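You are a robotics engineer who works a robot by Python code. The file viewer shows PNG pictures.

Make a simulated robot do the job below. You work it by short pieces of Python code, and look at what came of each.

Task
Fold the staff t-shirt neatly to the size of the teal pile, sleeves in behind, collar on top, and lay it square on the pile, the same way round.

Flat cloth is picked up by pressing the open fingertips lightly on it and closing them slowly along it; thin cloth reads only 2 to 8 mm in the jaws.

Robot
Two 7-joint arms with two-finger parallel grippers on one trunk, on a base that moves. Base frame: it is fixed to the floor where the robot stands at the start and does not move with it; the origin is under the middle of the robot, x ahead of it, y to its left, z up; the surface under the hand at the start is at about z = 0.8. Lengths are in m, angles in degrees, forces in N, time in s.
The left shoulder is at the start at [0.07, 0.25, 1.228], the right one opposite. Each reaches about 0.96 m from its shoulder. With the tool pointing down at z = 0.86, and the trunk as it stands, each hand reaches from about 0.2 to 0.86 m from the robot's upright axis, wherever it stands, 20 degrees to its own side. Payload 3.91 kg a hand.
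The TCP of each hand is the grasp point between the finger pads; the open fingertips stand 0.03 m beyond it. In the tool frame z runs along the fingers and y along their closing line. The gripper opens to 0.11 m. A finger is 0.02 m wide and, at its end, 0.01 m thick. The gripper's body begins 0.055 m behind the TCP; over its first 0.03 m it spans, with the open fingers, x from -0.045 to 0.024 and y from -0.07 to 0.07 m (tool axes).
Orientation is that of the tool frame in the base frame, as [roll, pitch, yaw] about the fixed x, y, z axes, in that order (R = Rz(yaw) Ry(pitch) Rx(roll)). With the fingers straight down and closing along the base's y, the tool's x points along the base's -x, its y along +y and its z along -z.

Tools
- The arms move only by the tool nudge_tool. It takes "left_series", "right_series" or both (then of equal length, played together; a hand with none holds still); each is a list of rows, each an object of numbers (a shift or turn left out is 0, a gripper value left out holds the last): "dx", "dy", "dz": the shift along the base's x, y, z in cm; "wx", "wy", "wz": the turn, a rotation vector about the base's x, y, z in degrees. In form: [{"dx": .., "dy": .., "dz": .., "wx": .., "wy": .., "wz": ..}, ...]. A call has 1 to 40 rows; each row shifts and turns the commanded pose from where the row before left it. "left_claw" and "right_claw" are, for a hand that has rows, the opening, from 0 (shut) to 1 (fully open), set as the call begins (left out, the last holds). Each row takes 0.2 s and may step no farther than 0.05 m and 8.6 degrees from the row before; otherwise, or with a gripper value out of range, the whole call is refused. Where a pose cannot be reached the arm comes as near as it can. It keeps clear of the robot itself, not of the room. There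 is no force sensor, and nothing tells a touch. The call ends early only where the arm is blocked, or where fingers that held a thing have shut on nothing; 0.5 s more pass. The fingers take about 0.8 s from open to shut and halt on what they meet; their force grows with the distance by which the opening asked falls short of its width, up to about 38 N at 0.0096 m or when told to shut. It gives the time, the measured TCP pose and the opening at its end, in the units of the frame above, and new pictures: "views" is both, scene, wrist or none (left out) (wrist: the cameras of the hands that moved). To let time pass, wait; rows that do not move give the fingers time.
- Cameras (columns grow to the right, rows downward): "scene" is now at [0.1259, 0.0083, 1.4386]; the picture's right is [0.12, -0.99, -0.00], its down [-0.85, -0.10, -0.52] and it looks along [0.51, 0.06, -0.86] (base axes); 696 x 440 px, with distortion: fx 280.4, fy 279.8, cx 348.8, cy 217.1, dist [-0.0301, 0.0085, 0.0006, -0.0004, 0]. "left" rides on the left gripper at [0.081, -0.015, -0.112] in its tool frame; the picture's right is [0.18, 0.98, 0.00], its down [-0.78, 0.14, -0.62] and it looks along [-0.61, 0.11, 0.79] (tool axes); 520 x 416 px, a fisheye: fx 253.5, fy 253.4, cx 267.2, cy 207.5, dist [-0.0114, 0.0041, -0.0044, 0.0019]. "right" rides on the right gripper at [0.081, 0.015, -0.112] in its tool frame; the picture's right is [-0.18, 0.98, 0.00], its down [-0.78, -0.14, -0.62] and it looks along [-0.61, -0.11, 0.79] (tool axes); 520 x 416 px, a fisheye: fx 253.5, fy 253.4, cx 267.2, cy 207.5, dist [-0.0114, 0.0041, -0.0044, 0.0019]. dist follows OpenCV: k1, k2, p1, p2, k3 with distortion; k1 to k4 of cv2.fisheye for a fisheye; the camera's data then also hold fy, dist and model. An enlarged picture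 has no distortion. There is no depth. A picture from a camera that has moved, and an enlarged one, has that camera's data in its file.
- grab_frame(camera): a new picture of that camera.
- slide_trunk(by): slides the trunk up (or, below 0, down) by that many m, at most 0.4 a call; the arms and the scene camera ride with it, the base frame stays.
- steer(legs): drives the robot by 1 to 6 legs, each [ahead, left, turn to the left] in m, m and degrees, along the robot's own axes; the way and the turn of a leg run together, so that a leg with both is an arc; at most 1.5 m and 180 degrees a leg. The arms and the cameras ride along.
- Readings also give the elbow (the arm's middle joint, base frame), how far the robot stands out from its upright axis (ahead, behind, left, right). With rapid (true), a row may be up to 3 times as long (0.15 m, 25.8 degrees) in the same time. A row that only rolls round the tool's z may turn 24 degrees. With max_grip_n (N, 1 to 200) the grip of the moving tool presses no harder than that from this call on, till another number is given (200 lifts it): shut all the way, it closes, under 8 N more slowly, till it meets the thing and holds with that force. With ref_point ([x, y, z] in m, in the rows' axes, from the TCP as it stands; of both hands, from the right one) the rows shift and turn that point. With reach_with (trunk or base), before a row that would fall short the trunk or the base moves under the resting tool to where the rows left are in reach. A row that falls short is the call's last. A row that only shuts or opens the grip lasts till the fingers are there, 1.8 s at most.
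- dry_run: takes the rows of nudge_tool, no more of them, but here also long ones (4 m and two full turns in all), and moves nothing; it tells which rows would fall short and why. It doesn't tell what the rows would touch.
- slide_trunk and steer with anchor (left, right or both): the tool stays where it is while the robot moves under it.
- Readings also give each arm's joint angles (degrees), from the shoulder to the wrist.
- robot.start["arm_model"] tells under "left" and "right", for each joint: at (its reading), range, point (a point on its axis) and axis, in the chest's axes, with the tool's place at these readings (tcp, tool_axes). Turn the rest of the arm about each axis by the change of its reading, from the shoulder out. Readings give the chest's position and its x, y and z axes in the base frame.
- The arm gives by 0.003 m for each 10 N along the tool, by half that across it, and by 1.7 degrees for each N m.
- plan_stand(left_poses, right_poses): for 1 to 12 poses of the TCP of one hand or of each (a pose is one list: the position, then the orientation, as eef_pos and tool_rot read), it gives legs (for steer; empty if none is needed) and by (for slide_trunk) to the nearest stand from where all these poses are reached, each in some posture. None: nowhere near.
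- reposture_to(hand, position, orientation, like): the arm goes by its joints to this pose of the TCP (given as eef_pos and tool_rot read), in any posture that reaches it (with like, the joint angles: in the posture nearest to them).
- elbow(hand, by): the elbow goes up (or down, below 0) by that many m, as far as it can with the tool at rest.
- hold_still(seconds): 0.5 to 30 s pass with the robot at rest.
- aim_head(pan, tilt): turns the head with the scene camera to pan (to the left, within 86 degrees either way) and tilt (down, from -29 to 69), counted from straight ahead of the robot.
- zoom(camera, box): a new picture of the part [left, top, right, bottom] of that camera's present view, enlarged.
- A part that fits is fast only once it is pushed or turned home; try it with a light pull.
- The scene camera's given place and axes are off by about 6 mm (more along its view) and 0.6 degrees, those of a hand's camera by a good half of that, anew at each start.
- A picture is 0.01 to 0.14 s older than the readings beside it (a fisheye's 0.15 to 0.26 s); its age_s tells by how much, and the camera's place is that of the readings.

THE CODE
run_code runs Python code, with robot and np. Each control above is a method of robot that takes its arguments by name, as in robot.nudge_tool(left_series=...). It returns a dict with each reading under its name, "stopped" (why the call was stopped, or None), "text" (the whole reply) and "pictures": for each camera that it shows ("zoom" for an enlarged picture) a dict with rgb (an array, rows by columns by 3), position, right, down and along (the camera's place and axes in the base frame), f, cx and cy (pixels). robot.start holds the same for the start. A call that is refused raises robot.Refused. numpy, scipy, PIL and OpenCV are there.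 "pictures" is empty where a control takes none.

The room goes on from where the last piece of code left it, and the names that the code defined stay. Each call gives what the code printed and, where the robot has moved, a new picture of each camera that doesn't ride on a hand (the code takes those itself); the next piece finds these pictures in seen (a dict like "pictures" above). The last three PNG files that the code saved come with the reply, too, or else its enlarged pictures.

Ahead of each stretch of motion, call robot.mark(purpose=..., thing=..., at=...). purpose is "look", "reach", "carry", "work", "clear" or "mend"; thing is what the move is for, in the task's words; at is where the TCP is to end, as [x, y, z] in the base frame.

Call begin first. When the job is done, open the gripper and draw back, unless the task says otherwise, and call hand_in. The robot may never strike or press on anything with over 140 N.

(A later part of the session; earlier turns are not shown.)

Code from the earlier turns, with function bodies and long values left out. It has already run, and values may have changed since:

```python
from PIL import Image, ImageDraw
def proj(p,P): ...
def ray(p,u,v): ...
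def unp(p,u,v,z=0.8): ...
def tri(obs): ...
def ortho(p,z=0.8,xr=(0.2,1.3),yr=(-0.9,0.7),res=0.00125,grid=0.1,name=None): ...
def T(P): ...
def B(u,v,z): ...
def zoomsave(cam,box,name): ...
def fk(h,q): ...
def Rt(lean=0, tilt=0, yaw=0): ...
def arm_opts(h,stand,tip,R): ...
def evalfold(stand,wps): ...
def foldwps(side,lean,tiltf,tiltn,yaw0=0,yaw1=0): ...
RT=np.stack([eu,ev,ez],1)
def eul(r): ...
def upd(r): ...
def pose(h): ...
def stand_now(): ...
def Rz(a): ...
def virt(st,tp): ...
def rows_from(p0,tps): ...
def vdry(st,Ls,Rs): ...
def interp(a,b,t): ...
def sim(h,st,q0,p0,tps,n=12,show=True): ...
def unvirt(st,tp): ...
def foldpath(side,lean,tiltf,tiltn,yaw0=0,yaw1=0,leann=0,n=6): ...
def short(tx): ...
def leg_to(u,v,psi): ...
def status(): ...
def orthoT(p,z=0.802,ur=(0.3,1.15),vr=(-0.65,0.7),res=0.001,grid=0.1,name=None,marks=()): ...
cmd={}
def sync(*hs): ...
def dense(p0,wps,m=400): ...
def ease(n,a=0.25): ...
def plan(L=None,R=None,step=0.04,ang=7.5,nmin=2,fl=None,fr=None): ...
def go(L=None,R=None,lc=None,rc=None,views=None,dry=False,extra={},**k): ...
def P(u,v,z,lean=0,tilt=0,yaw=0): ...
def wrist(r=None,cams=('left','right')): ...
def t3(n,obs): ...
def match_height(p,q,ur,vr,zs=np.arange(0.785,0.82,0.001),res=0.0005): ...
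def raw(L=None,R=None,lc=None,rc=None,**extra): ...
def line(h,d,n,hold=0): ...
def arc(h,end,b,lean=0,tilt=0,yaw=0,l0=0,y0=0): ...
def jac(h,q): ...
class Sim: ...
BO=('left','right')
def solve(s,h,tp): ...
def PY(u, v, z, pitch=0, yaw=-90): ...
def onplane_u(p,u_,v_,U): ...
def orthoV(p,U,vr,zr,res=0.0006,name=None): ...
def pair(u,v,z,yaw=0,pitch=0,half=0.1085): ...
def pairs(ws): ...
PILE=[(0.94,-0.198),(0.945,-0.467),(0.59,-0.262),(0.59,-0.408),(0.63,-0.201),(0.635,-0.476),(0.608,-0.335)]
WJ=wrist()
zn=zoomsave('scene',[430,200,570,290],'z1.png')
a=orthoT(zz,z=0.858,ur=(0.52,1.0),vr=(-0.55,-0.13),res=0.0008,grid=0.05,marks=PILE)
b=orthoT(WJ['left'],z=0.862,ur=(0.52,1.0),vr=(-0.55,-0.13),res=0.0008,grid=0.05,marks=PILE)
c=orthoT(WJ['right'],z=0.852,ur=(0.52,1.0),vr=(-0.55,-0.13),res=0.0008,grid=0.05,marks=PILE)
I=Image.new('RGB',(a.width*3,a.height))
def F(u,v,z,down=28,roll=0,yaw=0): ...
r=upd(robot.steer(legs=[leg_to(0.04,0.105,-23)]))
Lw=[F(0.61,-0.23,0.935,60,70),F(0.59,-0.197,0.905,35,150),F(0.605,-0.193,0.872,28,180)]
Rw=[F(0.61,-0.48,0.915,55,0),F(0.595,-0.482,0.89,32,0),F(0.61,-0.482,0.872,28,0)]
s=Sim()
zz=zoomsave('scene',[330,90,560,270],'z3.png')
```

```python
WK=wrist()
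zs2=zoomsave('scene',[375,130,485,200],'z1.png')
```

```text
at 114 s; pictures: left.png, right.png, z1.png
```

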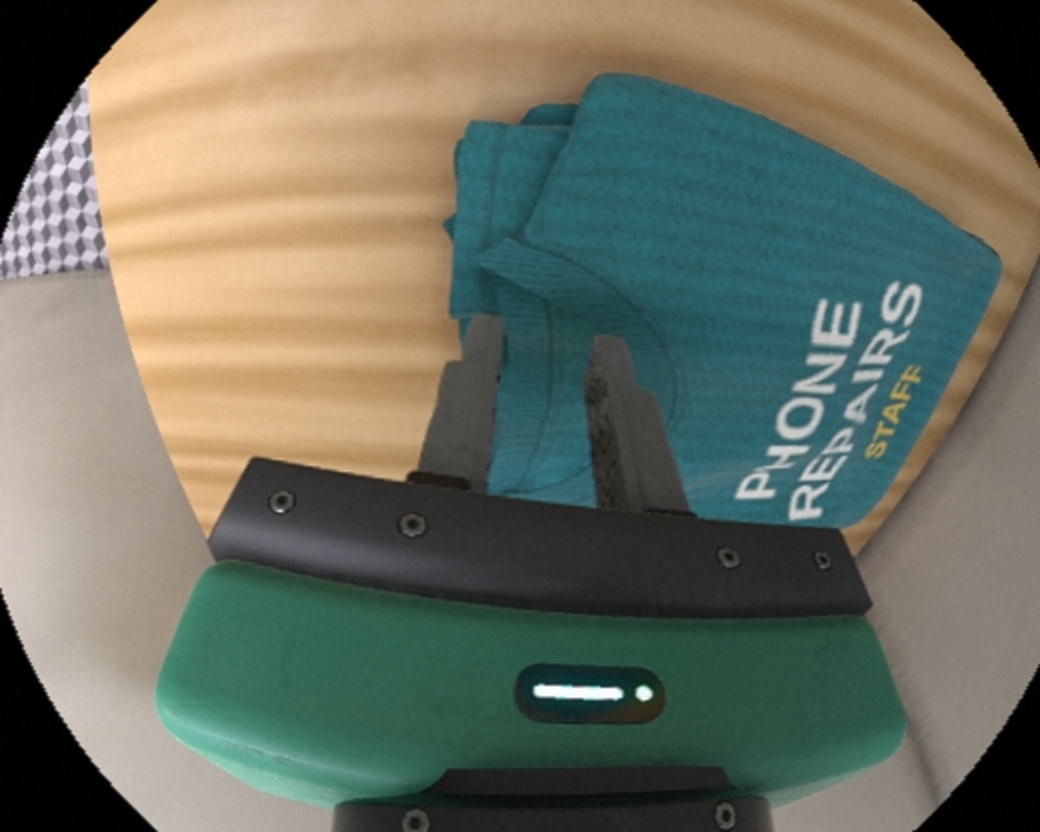

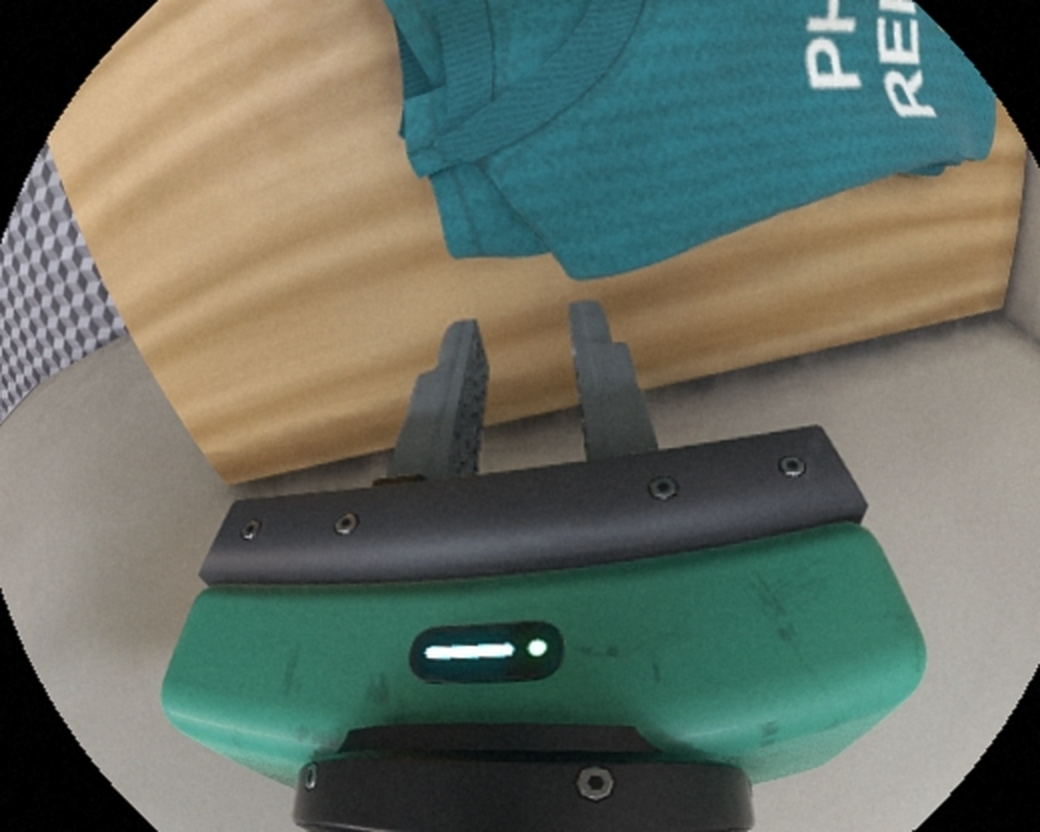

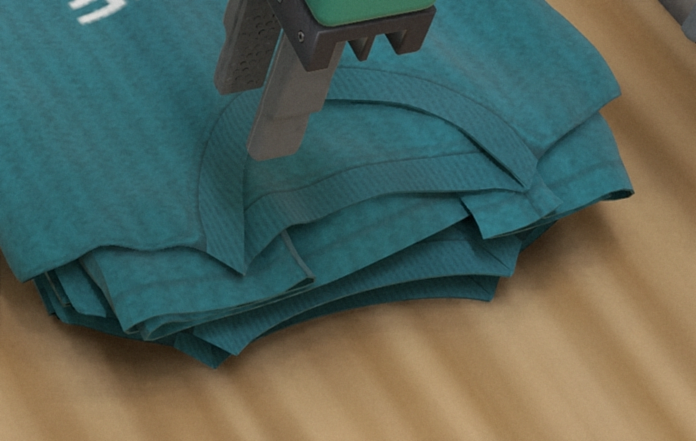

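```python
LK,RK=WK['left'],WK['right']
for nm,a,b,c in[('shL',(21,281),(27,276),(LK,299,37)),('colL',(243,274),(249,292),(LK,239.5,131)),('hemL',(126,330),(138,347),(LK,234,60.5)),('shR',(622,95),(589,96),(RK,286,138.5)),('hemR',(634,193),(609,198),(RK,226,128.5)),('colR',(527,190),(515,203),(RK,209,83)),('pile colL',(235,355),(233,358),(LK,222,112))]:
    t3(nm+' scene2',[(zs2,*a),(zn,*b)]); t3(nm+' +wrist',[(zs2,*a),c])
t3('shR right2',[(RK,286,138.5),(WJ['right'],69,228.5)]); t3('hemR right2',[(RK,226,128.5),(WJ['right'],40,217)])
a=orthoT(LK,z=0.856,ur=(0.56,0.8),vr=(-0.36,-0.13),res=0.0004,grid=0.02); b=orthoT(RK,z=0.85,ur=(0.56,0.8),vr=(-0.56,-0.33),res=0.0004,grid=0.02)
I=Image.new('RGB',(a.width*2,a.height)); I.paste(a,(0,0)); I.paste(b,(a.width,0)); I.save('o1.png')
```

```text
shL scene2 [ 0.6564 -0.1889  0.8319] [0.0003 0.0003]
shL +wrist [ 0.6612 -0.1842  0.8312] [0.0062 0.0062]
colL scene2 [ 0.6126 -0.2777  0.8525] [0. 0.]
colL +wrist [ 0.6221 -0.2804  0.8402] [0.0039 0.0039]
hemL scene2 [ 0.6042 -0.218   0.8442] [0. 0.]
hemL +wrist [ 0.6084 -0.214   0.8413] [0.0057 0.0057]
shR scene2 [ 0.6632 -0.5044  0.8536] [0.0004 0.0004]
shR +wrist [ 0.6543 -0.4913  0.8642] [0.0021 0.0021]
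hemR scene2 [ 0.6127 -0.4855  0.8412] [0.0009 0.0009]
hemR +wrist [ 0.6052 -0.4736  0.8508] [0.0018 0.0018]
colR scene2 [ 0.6186 -0.4258  0.8555] [0.0007 0.0007]
colR +wrist [ 0.6089 -0.4224  0.8642] [0.005 0.005]
pile colL scene2 [ 0.5935 -0.2718  0.8198] [0.0003 0.0003]
pile colL +wrist [ 0.6018 -0.2728  0.8082] [0.0044 0.0044]
shR right2 [ 0.6564 -0.4948  0.8513] [0.0001 0.0001]
hemR right2 [ 0.6055 -0.4698  0.8473] [0.0032 0.0032]
at 114 s; pictures: o1.png
```

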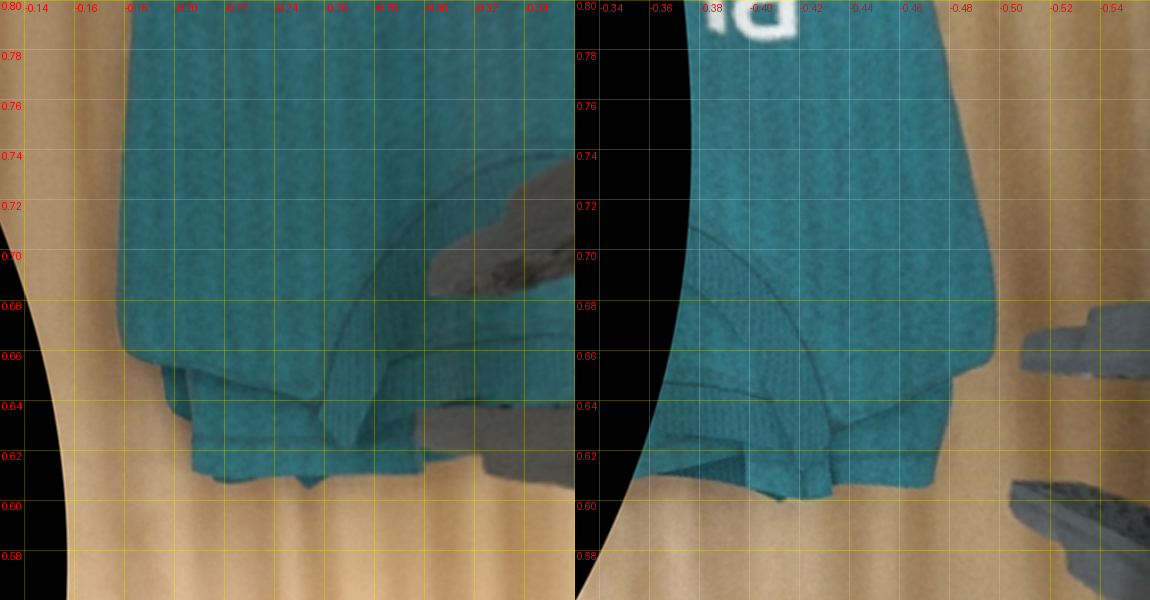

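```python
Lw=[F(0.615,-0.225,0.935,60,70),F(0.595,-0.185,0.90,35,150),F(0.622,-0.182,0.850,28,180)]
Rw=[F(0.615,-0.486,0.915,55,0),F(0.60,-0.49,0.885,32,0),F(0.622,-0.492,0.852,28,0)]
r=go(Lw,Rw,lc=0.045/0.11,rc=0.045/0.11,ang=8.4); status()
if r:
    WL=wrist(); zz=zoomsave('scene',[340,100,520,220],'z3.png')
```

```text
t 121.0 stand [  0.032   0.103 -22.7    -0.005]
left tip [ 0.6215 -0.1817  0.8509] z [ 0.88  0.   -0.47] y [-0.47 -0.   -0.88] gap 0.0447 elbow [0.529 0.1   1.178] [85.1, -6.7, -127.0, 83.1, 35.4, -90.7, -136.8]
right tip [ 0.6224 -0.4916  0.8527] z [ 0.88 -0.   -0.47] y [ 0.47 -0.    0.88] gap 0.045 elbow [ 0.072 -0.514  1.069] [52.1, 52.4, -72.9, 82.8, -140.1, 13.6, -58.1]
at 121 s; pictures: scene, left.png, right.png, z3.png
```

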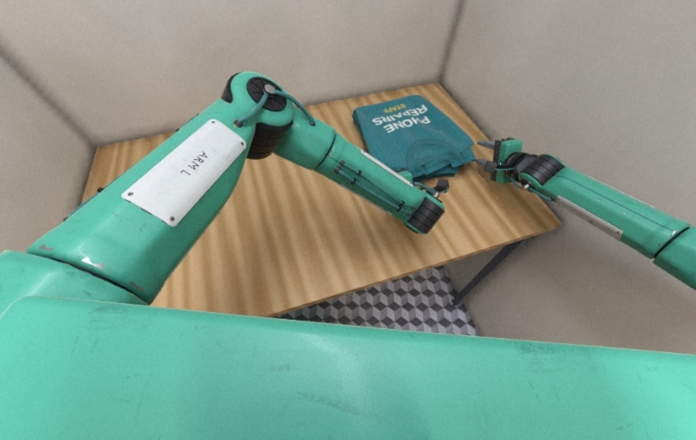

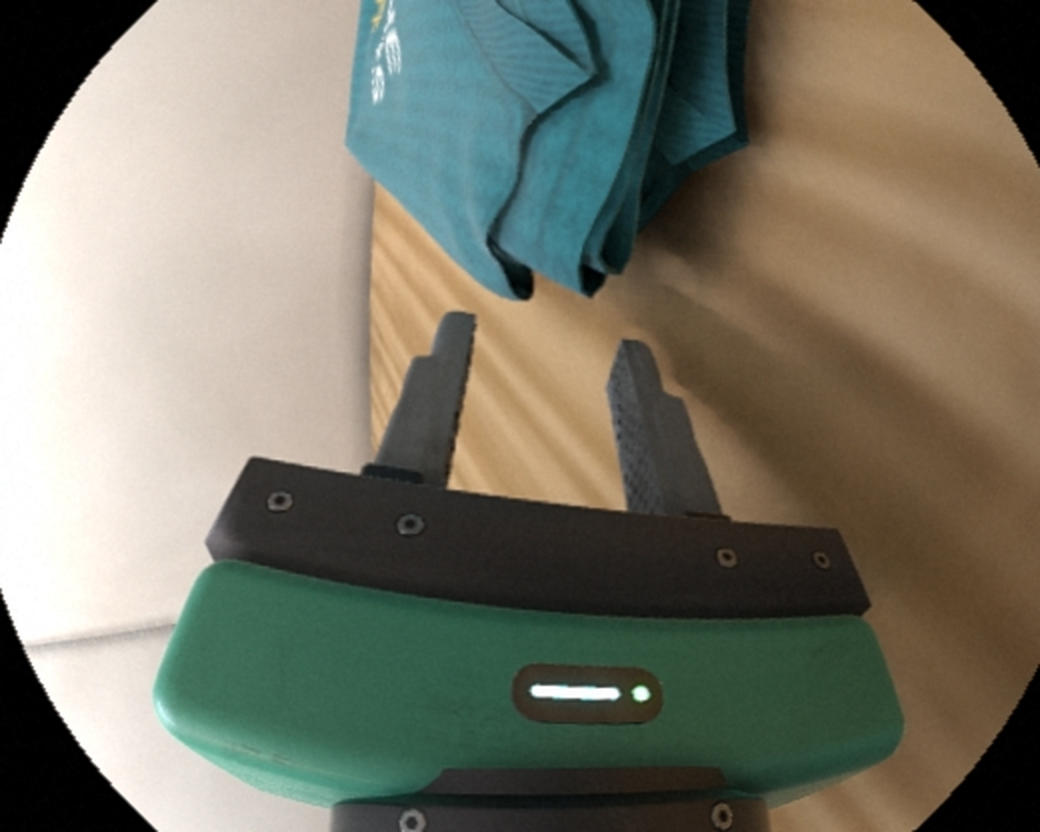

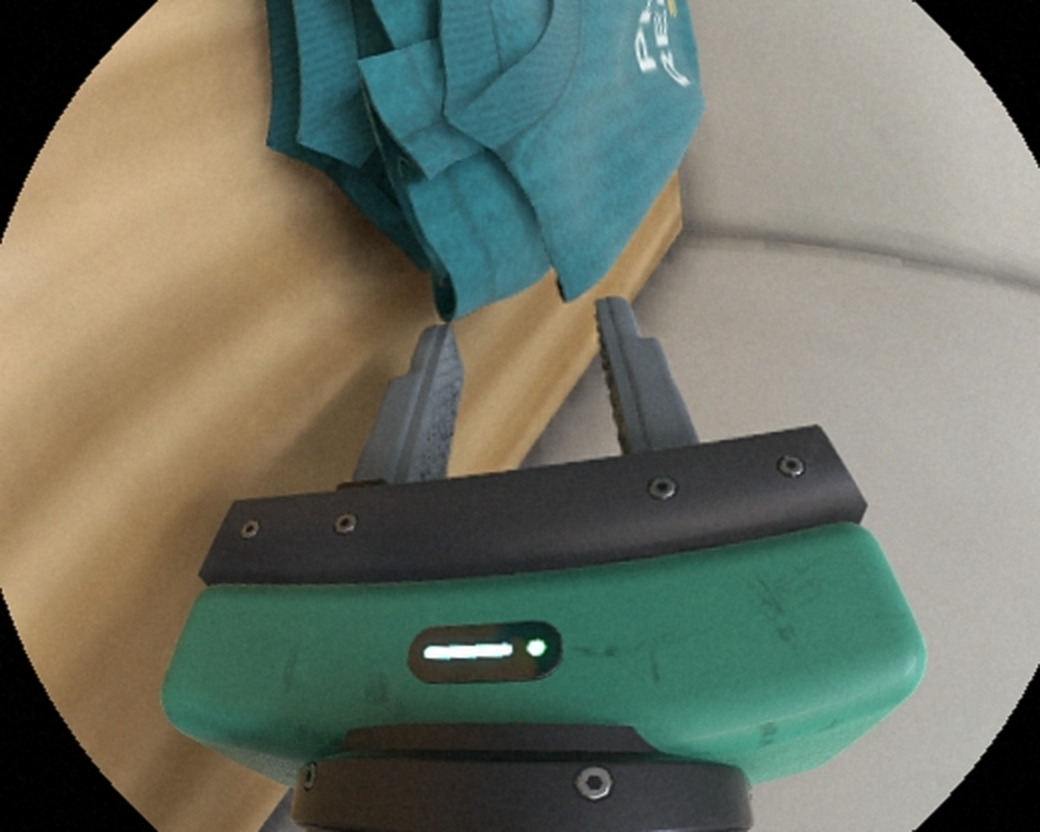

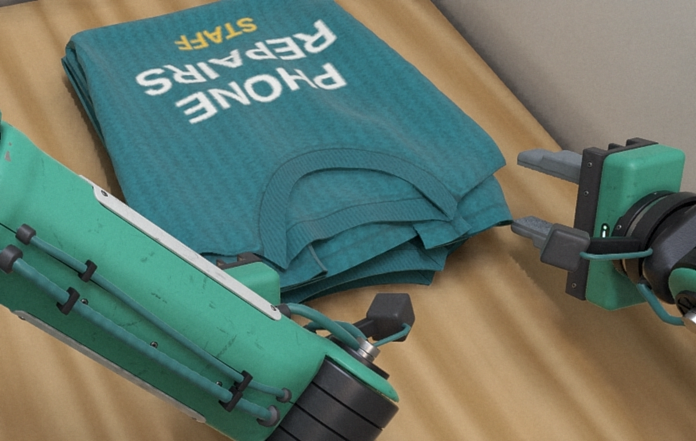

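```python
def corr(q,h):
    q=dict(q); R=RT@pose(h)[1]; d={'left':(0.0015,0.0033),'right':(0.0058,-0.0022)}[h]
    q['position']=np.array(q['position'])-R[:,0]*d[0]-R[:,1]*d[1]; return q
zl=corr(zoomsave('left',[205,90,345,202],'z1.png'),'left'); zr=corr(zoomsave('right',[195,85,335,197],'z2.png'),'right')
Lc,Rc=corr(WL['left'],'left'),corr(WL['right'],'right')
for U in(0.65,0.66): print(U,'L end',onplane_u(Lc,524/2,299/2,U),'L top',onplane_u(Lc,488/2,240/2,U-0.008),'L under',onplane_u(Lc,533/2,272/2,U+0.005),'R end',onplane_u(Rc,566/2,301/2,U),'R mid',onplane_u(Rc,545/2,240/2,U-0.012))
print('hemL',onplane_u(Lc,592/2,296/2,0.605),'pile shL',onplane_u(Lc,622/2,274/2,0.63),'hemR',onplane_u(Rc,447/2,320/2,0.609),'pile shR',onplane_u(Rc,428/2,272/2,0.635))
t3('shL',[(Lc,524/2,299/2),(zs2,21,281)]); t3('shR',[(Rc,566/2,301/2),(zs2,622,95)]);t3('hemR',[(Rc,447/2,320/2),(zs2,634,193)])
for h,q in(('left',Lc),('right',Rc)):
    p,R=pose(h); print(h,[(proj(q,RT@(p+s_*R[:,1]*0.0225+R[:,0]*0.006))*2).round() for s_ in(-1,1)])
```

```text
0.65 L end [ 0.65   -0.1829  0.8444] L top [ 0.642  -0.2093  0.8664] L under [ 0.655  -0.1914  0.8397] R end [ 0.65   -0.4953  0.8537] R mid [ 0.638  -0.4672  0.8567]
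0.66 L end [ 0.66   -0.1775  0.8383] L top [ 0.652  -0.2056  0.8615] L under [ 0.665  -0.1868  0.8335] R end [ 0.66   -0.5008  0.8482] R mid [ 0.648  -0.471   0.8509]
hemL [ 0.605  -0.2068  0.8508] pile shL [ 0.63   -0.2017  0.8194] hemR [ 0.609  -0.4821  0.8342] pile shR [ 0.635  -0.4778  0.8068]
shL [ 0.6465 -0.1839  0.8454] [0.0011 0.0011]
shR [ 0.6681 -0.5073  0.8457] [0.0029 0.0029]
hemR [ 0.6126 -0.4851  0.8353] [0.0039 0.0039]
left [array([479., 316.]), array([617., 338.])]
right [array([452., 325.]), array([593., 302.])]
at 121 s; pictures: z1.png, z2.png
```

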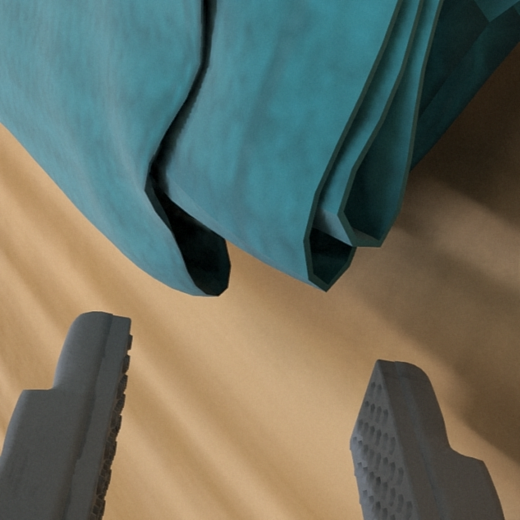

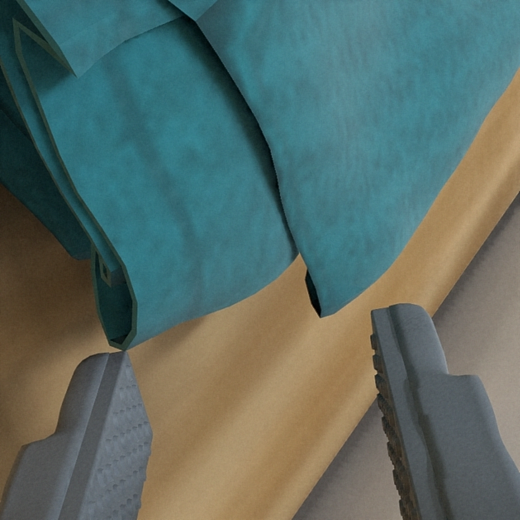

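```python
Lw=[F(0.655,-0.186,0.848,28,180),F(0.706,-0.186,0.848,28,180),F(0.708,-0.183,0.872,28,165),F(0.708,-0.190,0.880,28,155)]
Rw=[F(0.66,-0.4945,0.850,28,0),F(0.713,-0.4945,0.850,28,0),F(0.715,-0.497,0.871,28,15),F(0.715,-0.492,0.879,28,25)]
r=go(Lw,Rw,step=0.016); status()
if r:
    zoomsave('left',[180,60,380,220],'z1.png'); zoomsave('right',[160,60,360,220],'z2.png'); zz=zoomsave('scene',[340,100,520,220],'z3.png')
```

```text
t 125.8 stand [  0.032   0.103 -22.7    -0.002]
left tip [ 0.7074 -0.189   0.8804] z [ 0.88  0.   -0.47] y [-0.43 -0.42 -0.8 ] gap 0.0447 elbow [0.545 0.131 1.175] [84.0, -1.5, -120.3, 74.8, 30.9, -83.9, -123.7]
right tip [ 0.7142 -0.4914  0.8786] z [ 0.88 -0.   -0.47] y [ 0.43 -0.42  0.8 ] gap 0.045 elbow [ 0.161 -0.492  1.09 ] [63.5, 41.6, -80.9, 67.4, -120.1, 12.9, -48.9]
at 126 s; pictures: scene, z1.png, z2.png, z3.png
```

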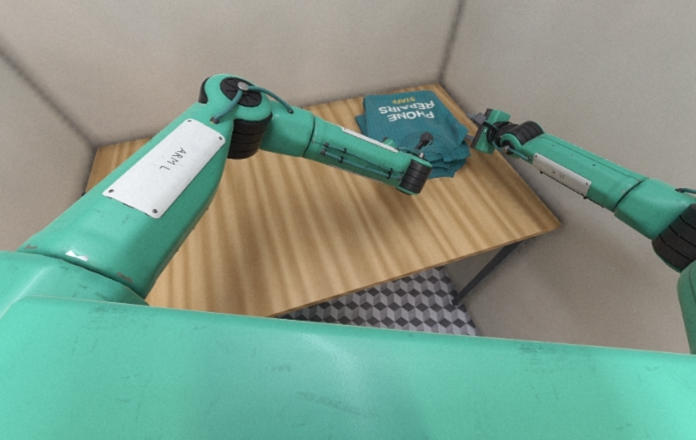

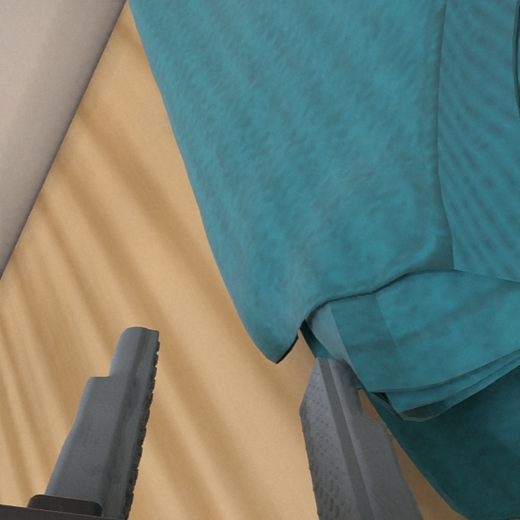

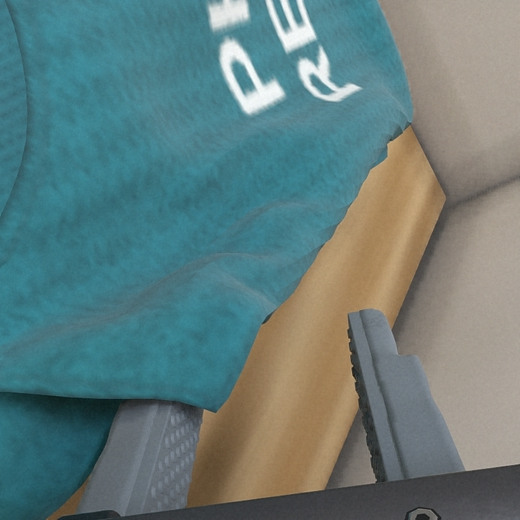

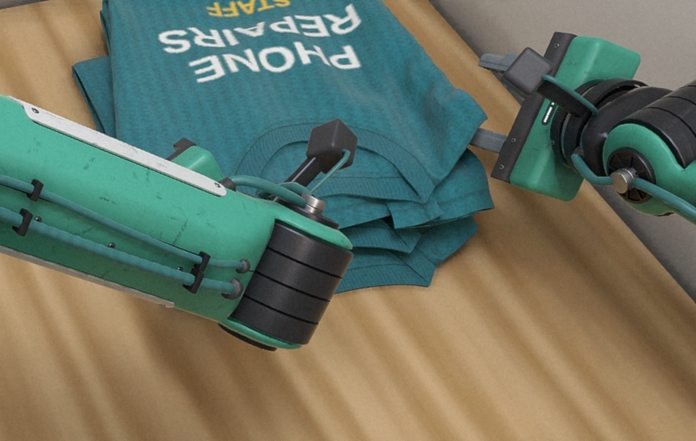

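```python
zz=zoomsave('scene',[335,70,515,200],'z3.png')
a=orthoT(zz,z=0.835,ur=(0.5,1.1),vr=(-0.6,-0.1),res=0.0007,grid=0.05,marks=PILE,name='o1.png')
WM=wrist(cams=('left',))
```

```text
at 126 s; pictures: z3.png, o1.png, left.png
```

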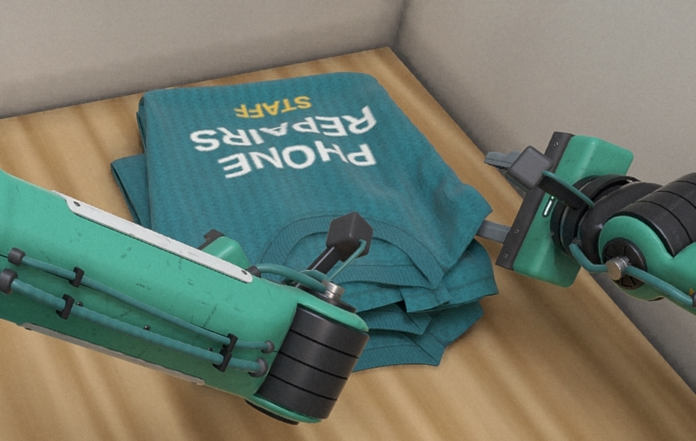

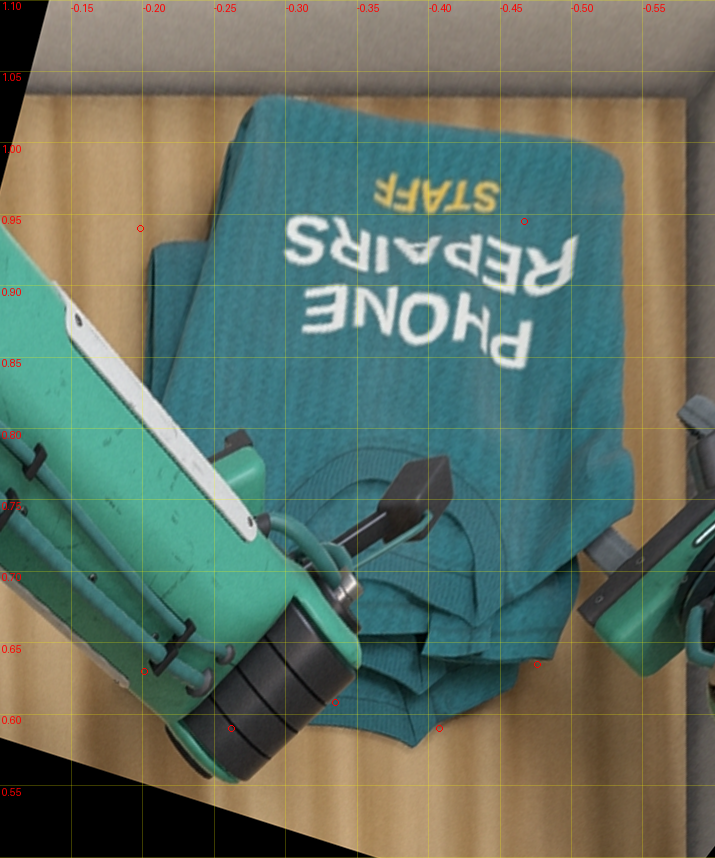

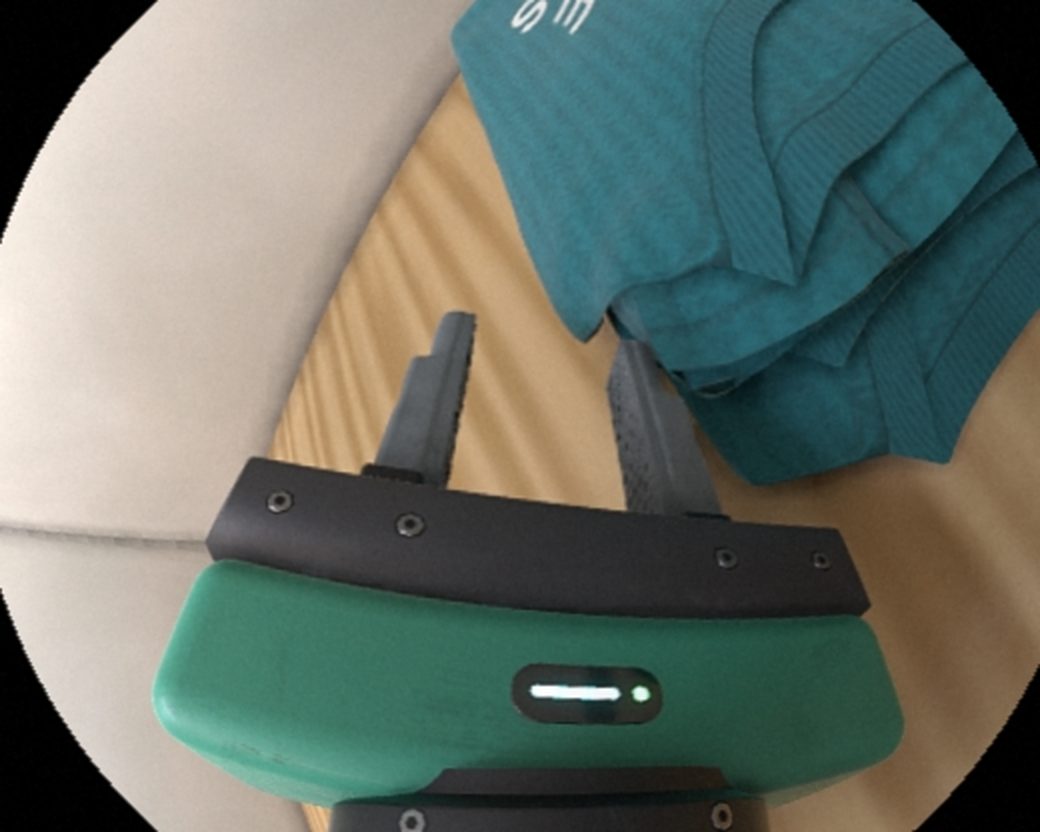

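```python
robot.mark(purpose='mend',thing='right shoulder edge of the staff t-shirt',at=B(0.675,-0.45,0.885).tolist())
r=raw(R=[interp(cmd['right'],F(0.710,-0.487,0.872,28,25),t) for t in(0.34,0.67,1,1)],rc=0,max_grip_n=20); status()
zoomsave('right',[160,60,360,220],'z1.png')
Rw=[F(0.708,-0.477,0.874,28,90,-3),F(0.705,-0.464,0.873,28,135,-5),F(0.703,-0.453,0.871,28,178,-6)]
s=Sim(); s.move('roll',None,Rw+[F(0.70,-0.448,0.868,28,200,-6)],n=12)
go(None,Rw,dry=True,ang=8.4)
zz=zoomsave('scene',[400,90,540,190],'z3.png')
```

```text
t 127.8 stand [  0.032   0.103 -22.7    -0.002]
left tip [ 0.7073 -0.189   0.8805] z [ 0.88  0.   -0.47] y [-0.43 -0.42 -0.8 ] gap 0.0447 elbow [0.545 0.131 1.175] [84.0, -1.5, -120.3, 74.8, 30.9, -83.9, -123.7]
right tip [ 0.7084 -0.4865  0.8718] z [ 0.88 -0.   -0.47] y [ 0.42 -0.43  0.8 ] gap 0.003 elbow [ 0.154 -0.491  1.08 ] [61.1, 41.8, -78.1, 68.7, -124.4, 13.4, -46.2]
roll [  0.03   0.1  -22.7   -0.  ]
    l [  83   -2 -120   73   31  -83 -124] tip [ 0.71 -0.19  0.88] elb [0.54 0.13 1.17] vext 0.129 err 0.0
    r [  30    9   -3   75 -151   46   89] tip [ 0.7  -0.45  0.87] elb [ 0.17 -0.29  0.89] vext -0.481 err 0.0
DRY 24 every row is in reach
at 128 s; pictures: scene, z1.png, z3.png
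```

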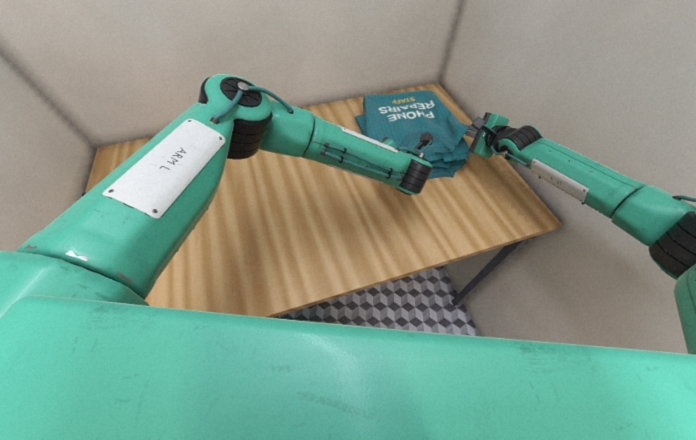

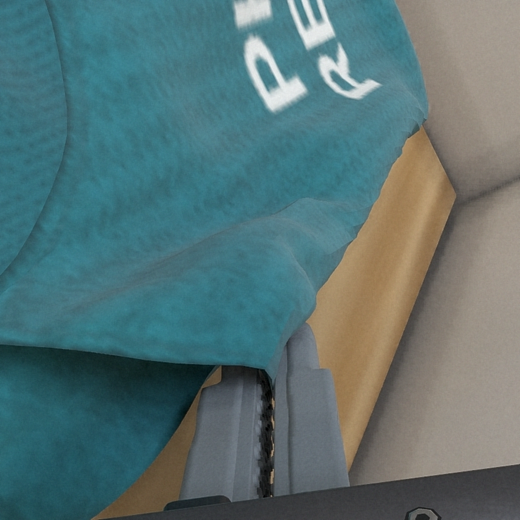

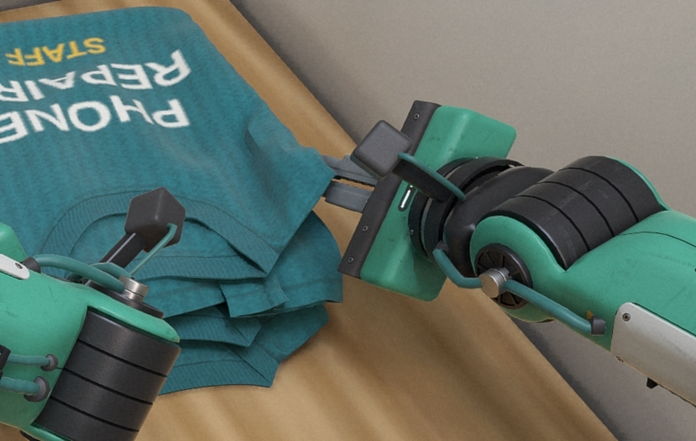

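```python
Rw=[F(0.708,-0.478,0.875,28,90,-2),F(0.706,-0.466,0.873,28,135,-4),F(0.704,-0.456,0.871,28,178,-5)]
r=go(None,Rw,ang=8.4); status()
zoomsave('right',[130,40,390,248],'z1.png'); zz=zoomsave('scene',[385,80,535,190],'z3.png'); zoomsave('left',[150,0,400,150],'z2.png');
```

```text
t 134.0 stand [  0.032   0.103 -22.7    -0.001]
left tip [ 0.7074 -0.189   0.8804] z [ 0.88  0.   -0.47] y [-0.43 -0.42 -0.8 ] gap 0.0447 elbow [0.545 0.13  1.175] [83.9, -1.6, -120.3, 74.6, 30.9, -83.9, -123.7]
right tip [ 0.7034 -0.4549  0.8715] z [ 0.88 -0.08 -0.47] y [-0.47  0.01 -0.88] gap 0.0029 elbow [ 0.155 -0.339  0.91 ] [31.5, 16.9, -13.5, 75.7, -146.5, 42.3, 74.9]
at 134 s; pictures: scene, z1.png, z3.png, z2.png
```

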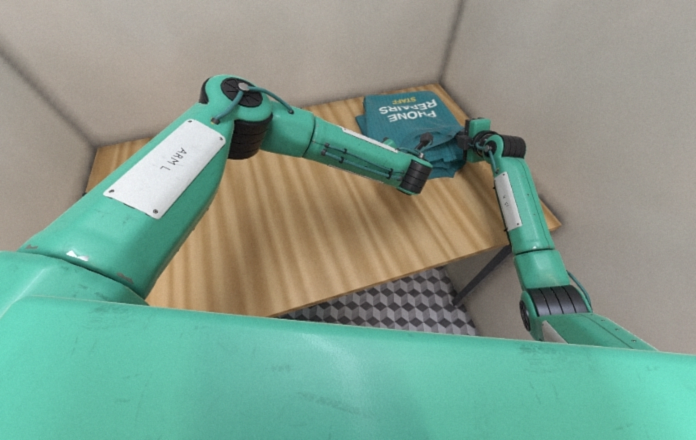

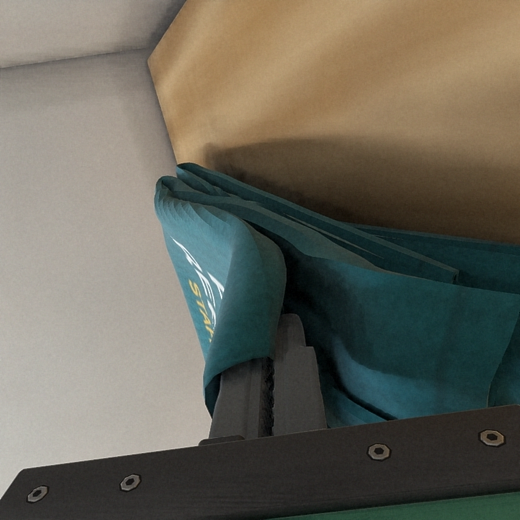

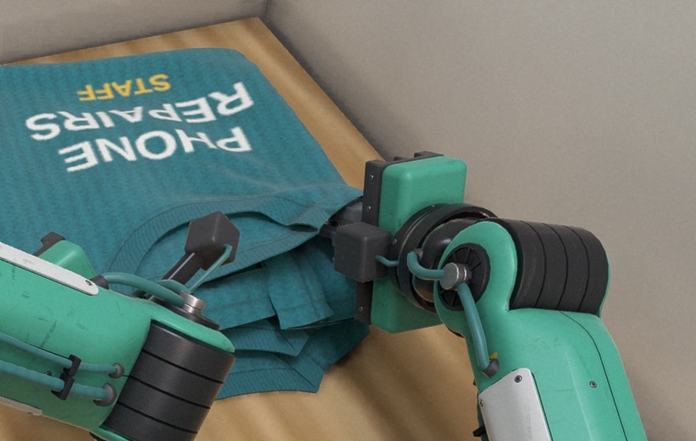

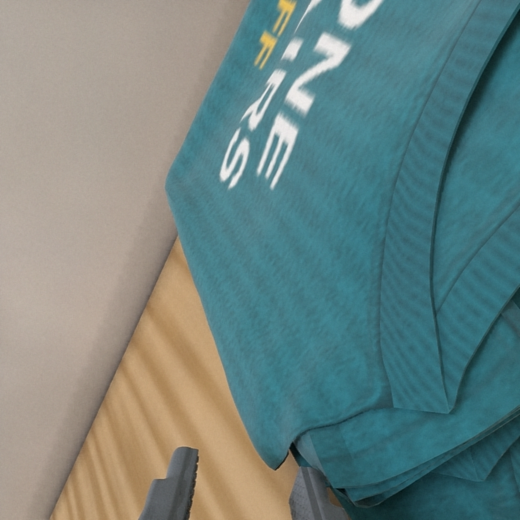

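```python
zz=zoomsave('scene',[335,70,515,200],'z3.png')
orthoT(zz,z=0.86,ur=(0.55,1.05),vr=(-0.58,-0.12),res=0.0006,grid=0.05,marks=PILE,name='o1.png')
zr=zoomsave('right',[195,105,335,225],'z1.png')
```

```text
at 134 s; pictures: z3.png, o1.png, z1.png
```

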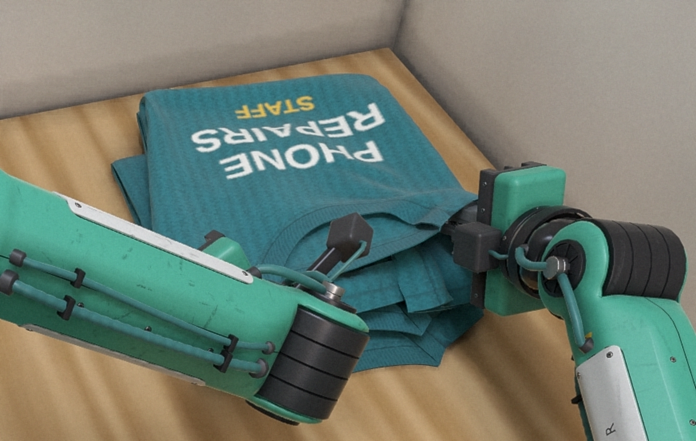

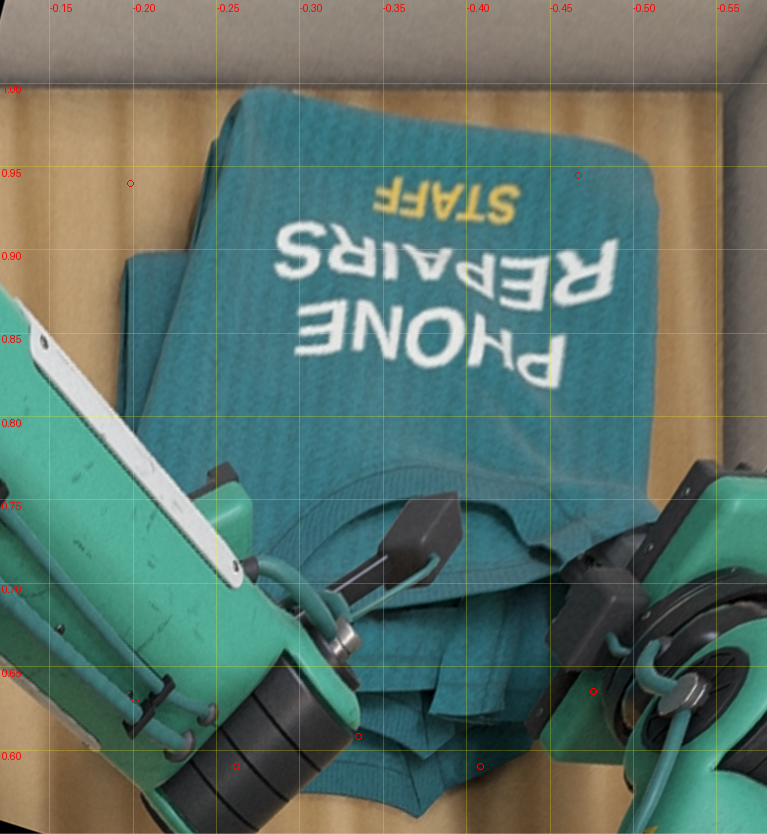

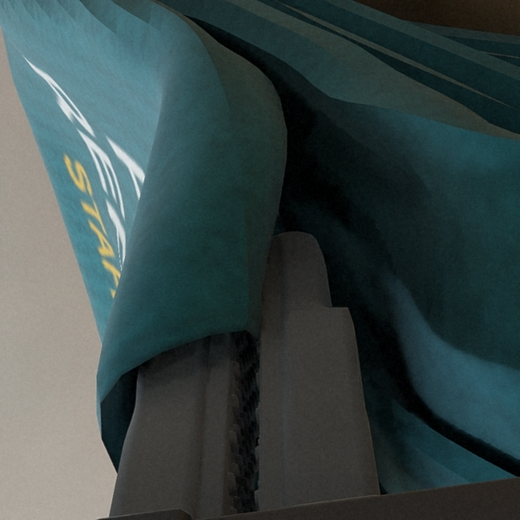

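```python
r=go(None,[F(0.682,-0.437,0.866,26,192,-6)],step=0.01); status()
zz=zoomsave('scene',[335,70,515,200],'z3.png')
orthoT(zz,z=0.86,ur=(0.55,1.05),vr=(-0.58,-0.12),res=0.0006,grid=0.05,marks=PILE,name='o1.png')
zr=zoomsave('right',[130,40,390,248],'z1.png')
```

```text
t 135.4 stand [  0.032   0.103 -22.7    -0.001]
left tip [ 0.7075 -0.1889  0.8804] z [ 0.88  0.   -0.47] y [-0.43 -0.42 -0.8 ] gap 0.0447 elbow [0.545 0.13  1.175] [83.9, -1.6, -120.3, 74.6, 30.9, -83.8, -123.7]
right tip [ 0.6811 -0.4361  0.866 ] z [ 0.89 -0.09 -0.44] y [-0.4   0.25 -0.88] gap 0.0029 elbow [ 0.137 -0.301  0.883] [25.4, 12.5, -7.3, 82.0, -150.3, 42.9, 86.1]
at 135 s; pictures: scene, z3.png, o1.png, z1.png
```

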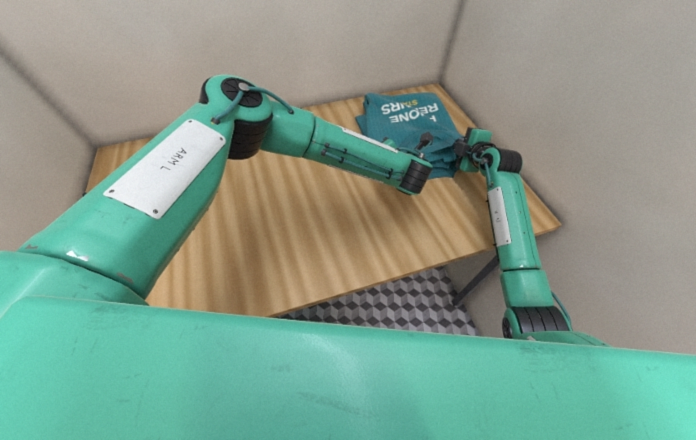

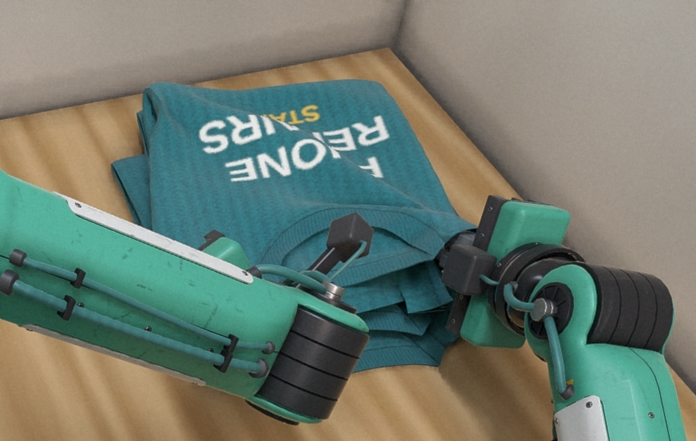

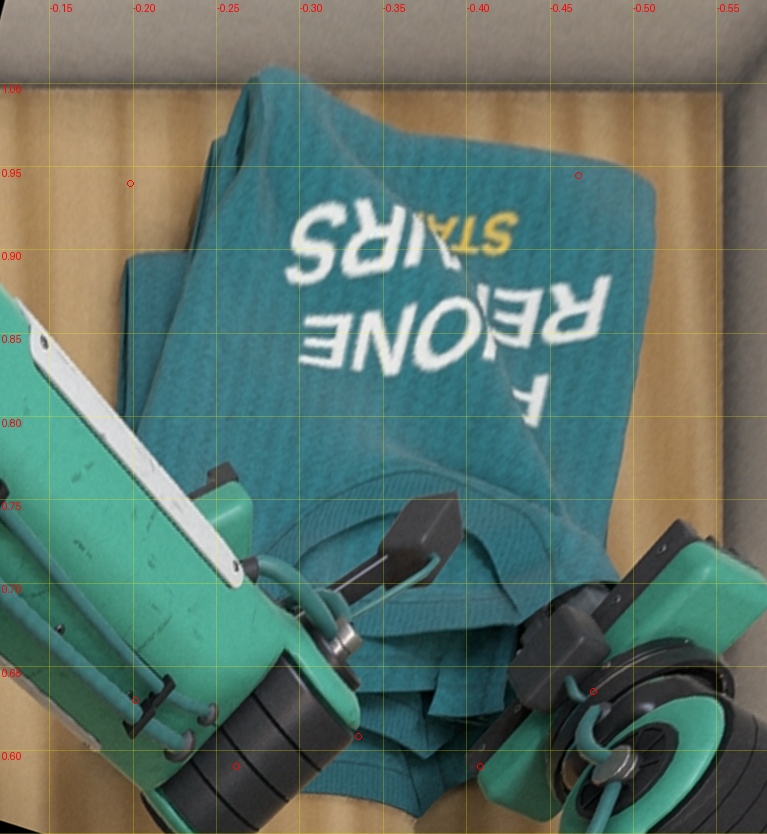

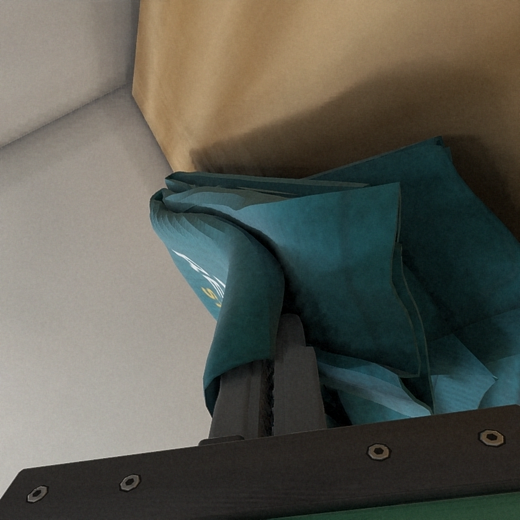

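```python
WN=wrist(cams=('left',)); Lc=corr(WN['left'],'left')
zl=corr(zoomsave('left',[255,110,385,250],'z1.png'),'left')
for z in(0.835,0.845,0.855): print(z,'end',T(unp(Lc,587/2,340/2,z)),'edge mid',T(unp(Lc,540/2,270/2,z)),'edge far',T(unp(Lc,490/2,140/2,z)))
for z in(0.815,0.83,0.845): print(z,'bottom shirt corner',T(unp(Lc,757/2,485/2,z)),'hem',T(unp(Lc,700/2,397/2,z)),'gap',T(unp(Lc,610/2,312/2,z)))
p,R=pose('left'); print('lower tip',p+R[:,1]*0.0275,'upper',p-R[:,1]*0.0275)
```

```text
0.835 end [ 0.732  -0.1808  0.835 ] edge mid [ 0.7825 -0.181   0.835 ] edge far [ 0.8984 -0.2057  0.835 ]
0.845 end [ 0.7239 -0.1855  0.845 ] edge mid [ 0.7711 -0.1857  0.845 ] edge far [ 0.8797 -0.2088  0.845 ]
0.855 end [ 0.7158 -0.1902  0.855 ] edge mid [ 0.7598 -0.1903  0.855 ] edge far [ 0.8609 -0.2119  0.855 ]
0.815 bottom shirt corner [ 0.6449 -0.1982  0.815 ] hem [ 0.6867 -0.1993  0.815 ] gap [ 0.7489 -0.1892  0.815 ]
0.83 bottom shirt corner [ 0.6416 -0.203   0.83  ] hem [ 0.6798 -0.204   0.83  ] gap [ 0.7367 -0.1947  0.83  ]
0.845 bottom shirt corner [ 0.6383 -0.2078  0.845 ] hem [ 0.6729 -0.2087  0.845 ] gap [ 0.7245 -0.2003  0.845 ]
lower tip [ 0.6957 -0.2004  0.8583] upper [ 0.7193 -0.1775  0.9024]
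at 135 s; pictures: left.png, z1.png
```

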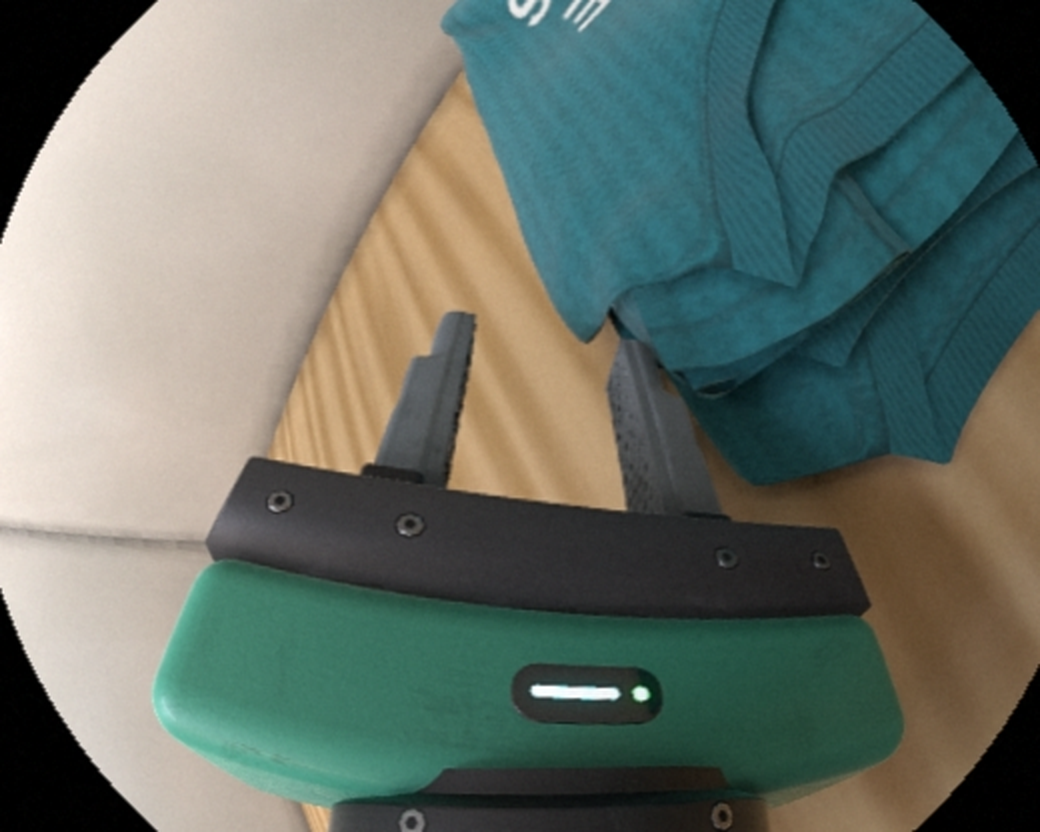

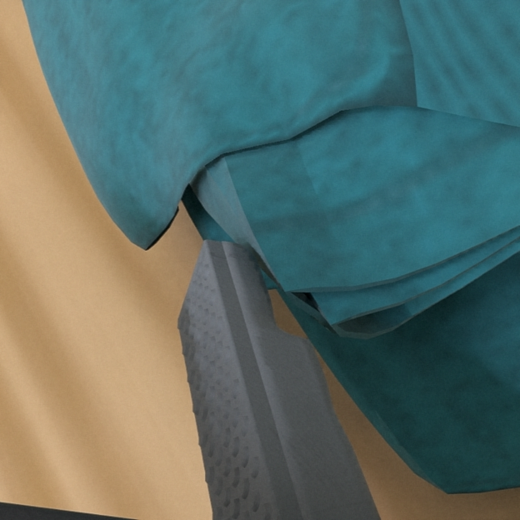

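```python
robot.mark(purpose='mend',thing='left shoulder edge of the staff t-shirt',at=B(0.735,-0.185,0.87).tolist())
Lw=[F(0.715,-0.160,0.882,28,170,-2),F(0.760,-0.152,0.866,28,180,-5),F(0.764,-0.158,0.854,28,180,-5),F(0.764,-0.182,0.854,28,180,-5)]
r=go(Lw,None,lc=0.06/0.11,step=0.014); status()
if r:
    zoomsave('left',[200,70,390,222],'z1.png'); zz=zoomsave('scene',[335,70,515,200],'z3.png')
```

```text
t 138.7 stand [  0.032   0.103 -22.7    -0.001]
left tip [ 0.7639 -0.1815  0.8539] z [ 0.88 -0.07 -0.47] y [-0.47  0.04 -0.88] gap 0.0597 elbow [0.548 0.135 1.181] [85.2, -1.2, -128.4, 68.3, 31.4, -70.0, -147.4]
right tip [ 0.6811 -0.4362  0.8658] z [ 0.89 -0.09 -0.44] y [-0.4   0.25 -0.88] gap 0.0029 elbow [ 0.137 -0.301  0.883] [25.4, 12.5, -7.3, 82.0, -150.3, 42.9, 86.1]
at 139 s; pictures: scene, z1.png, z3.png
```

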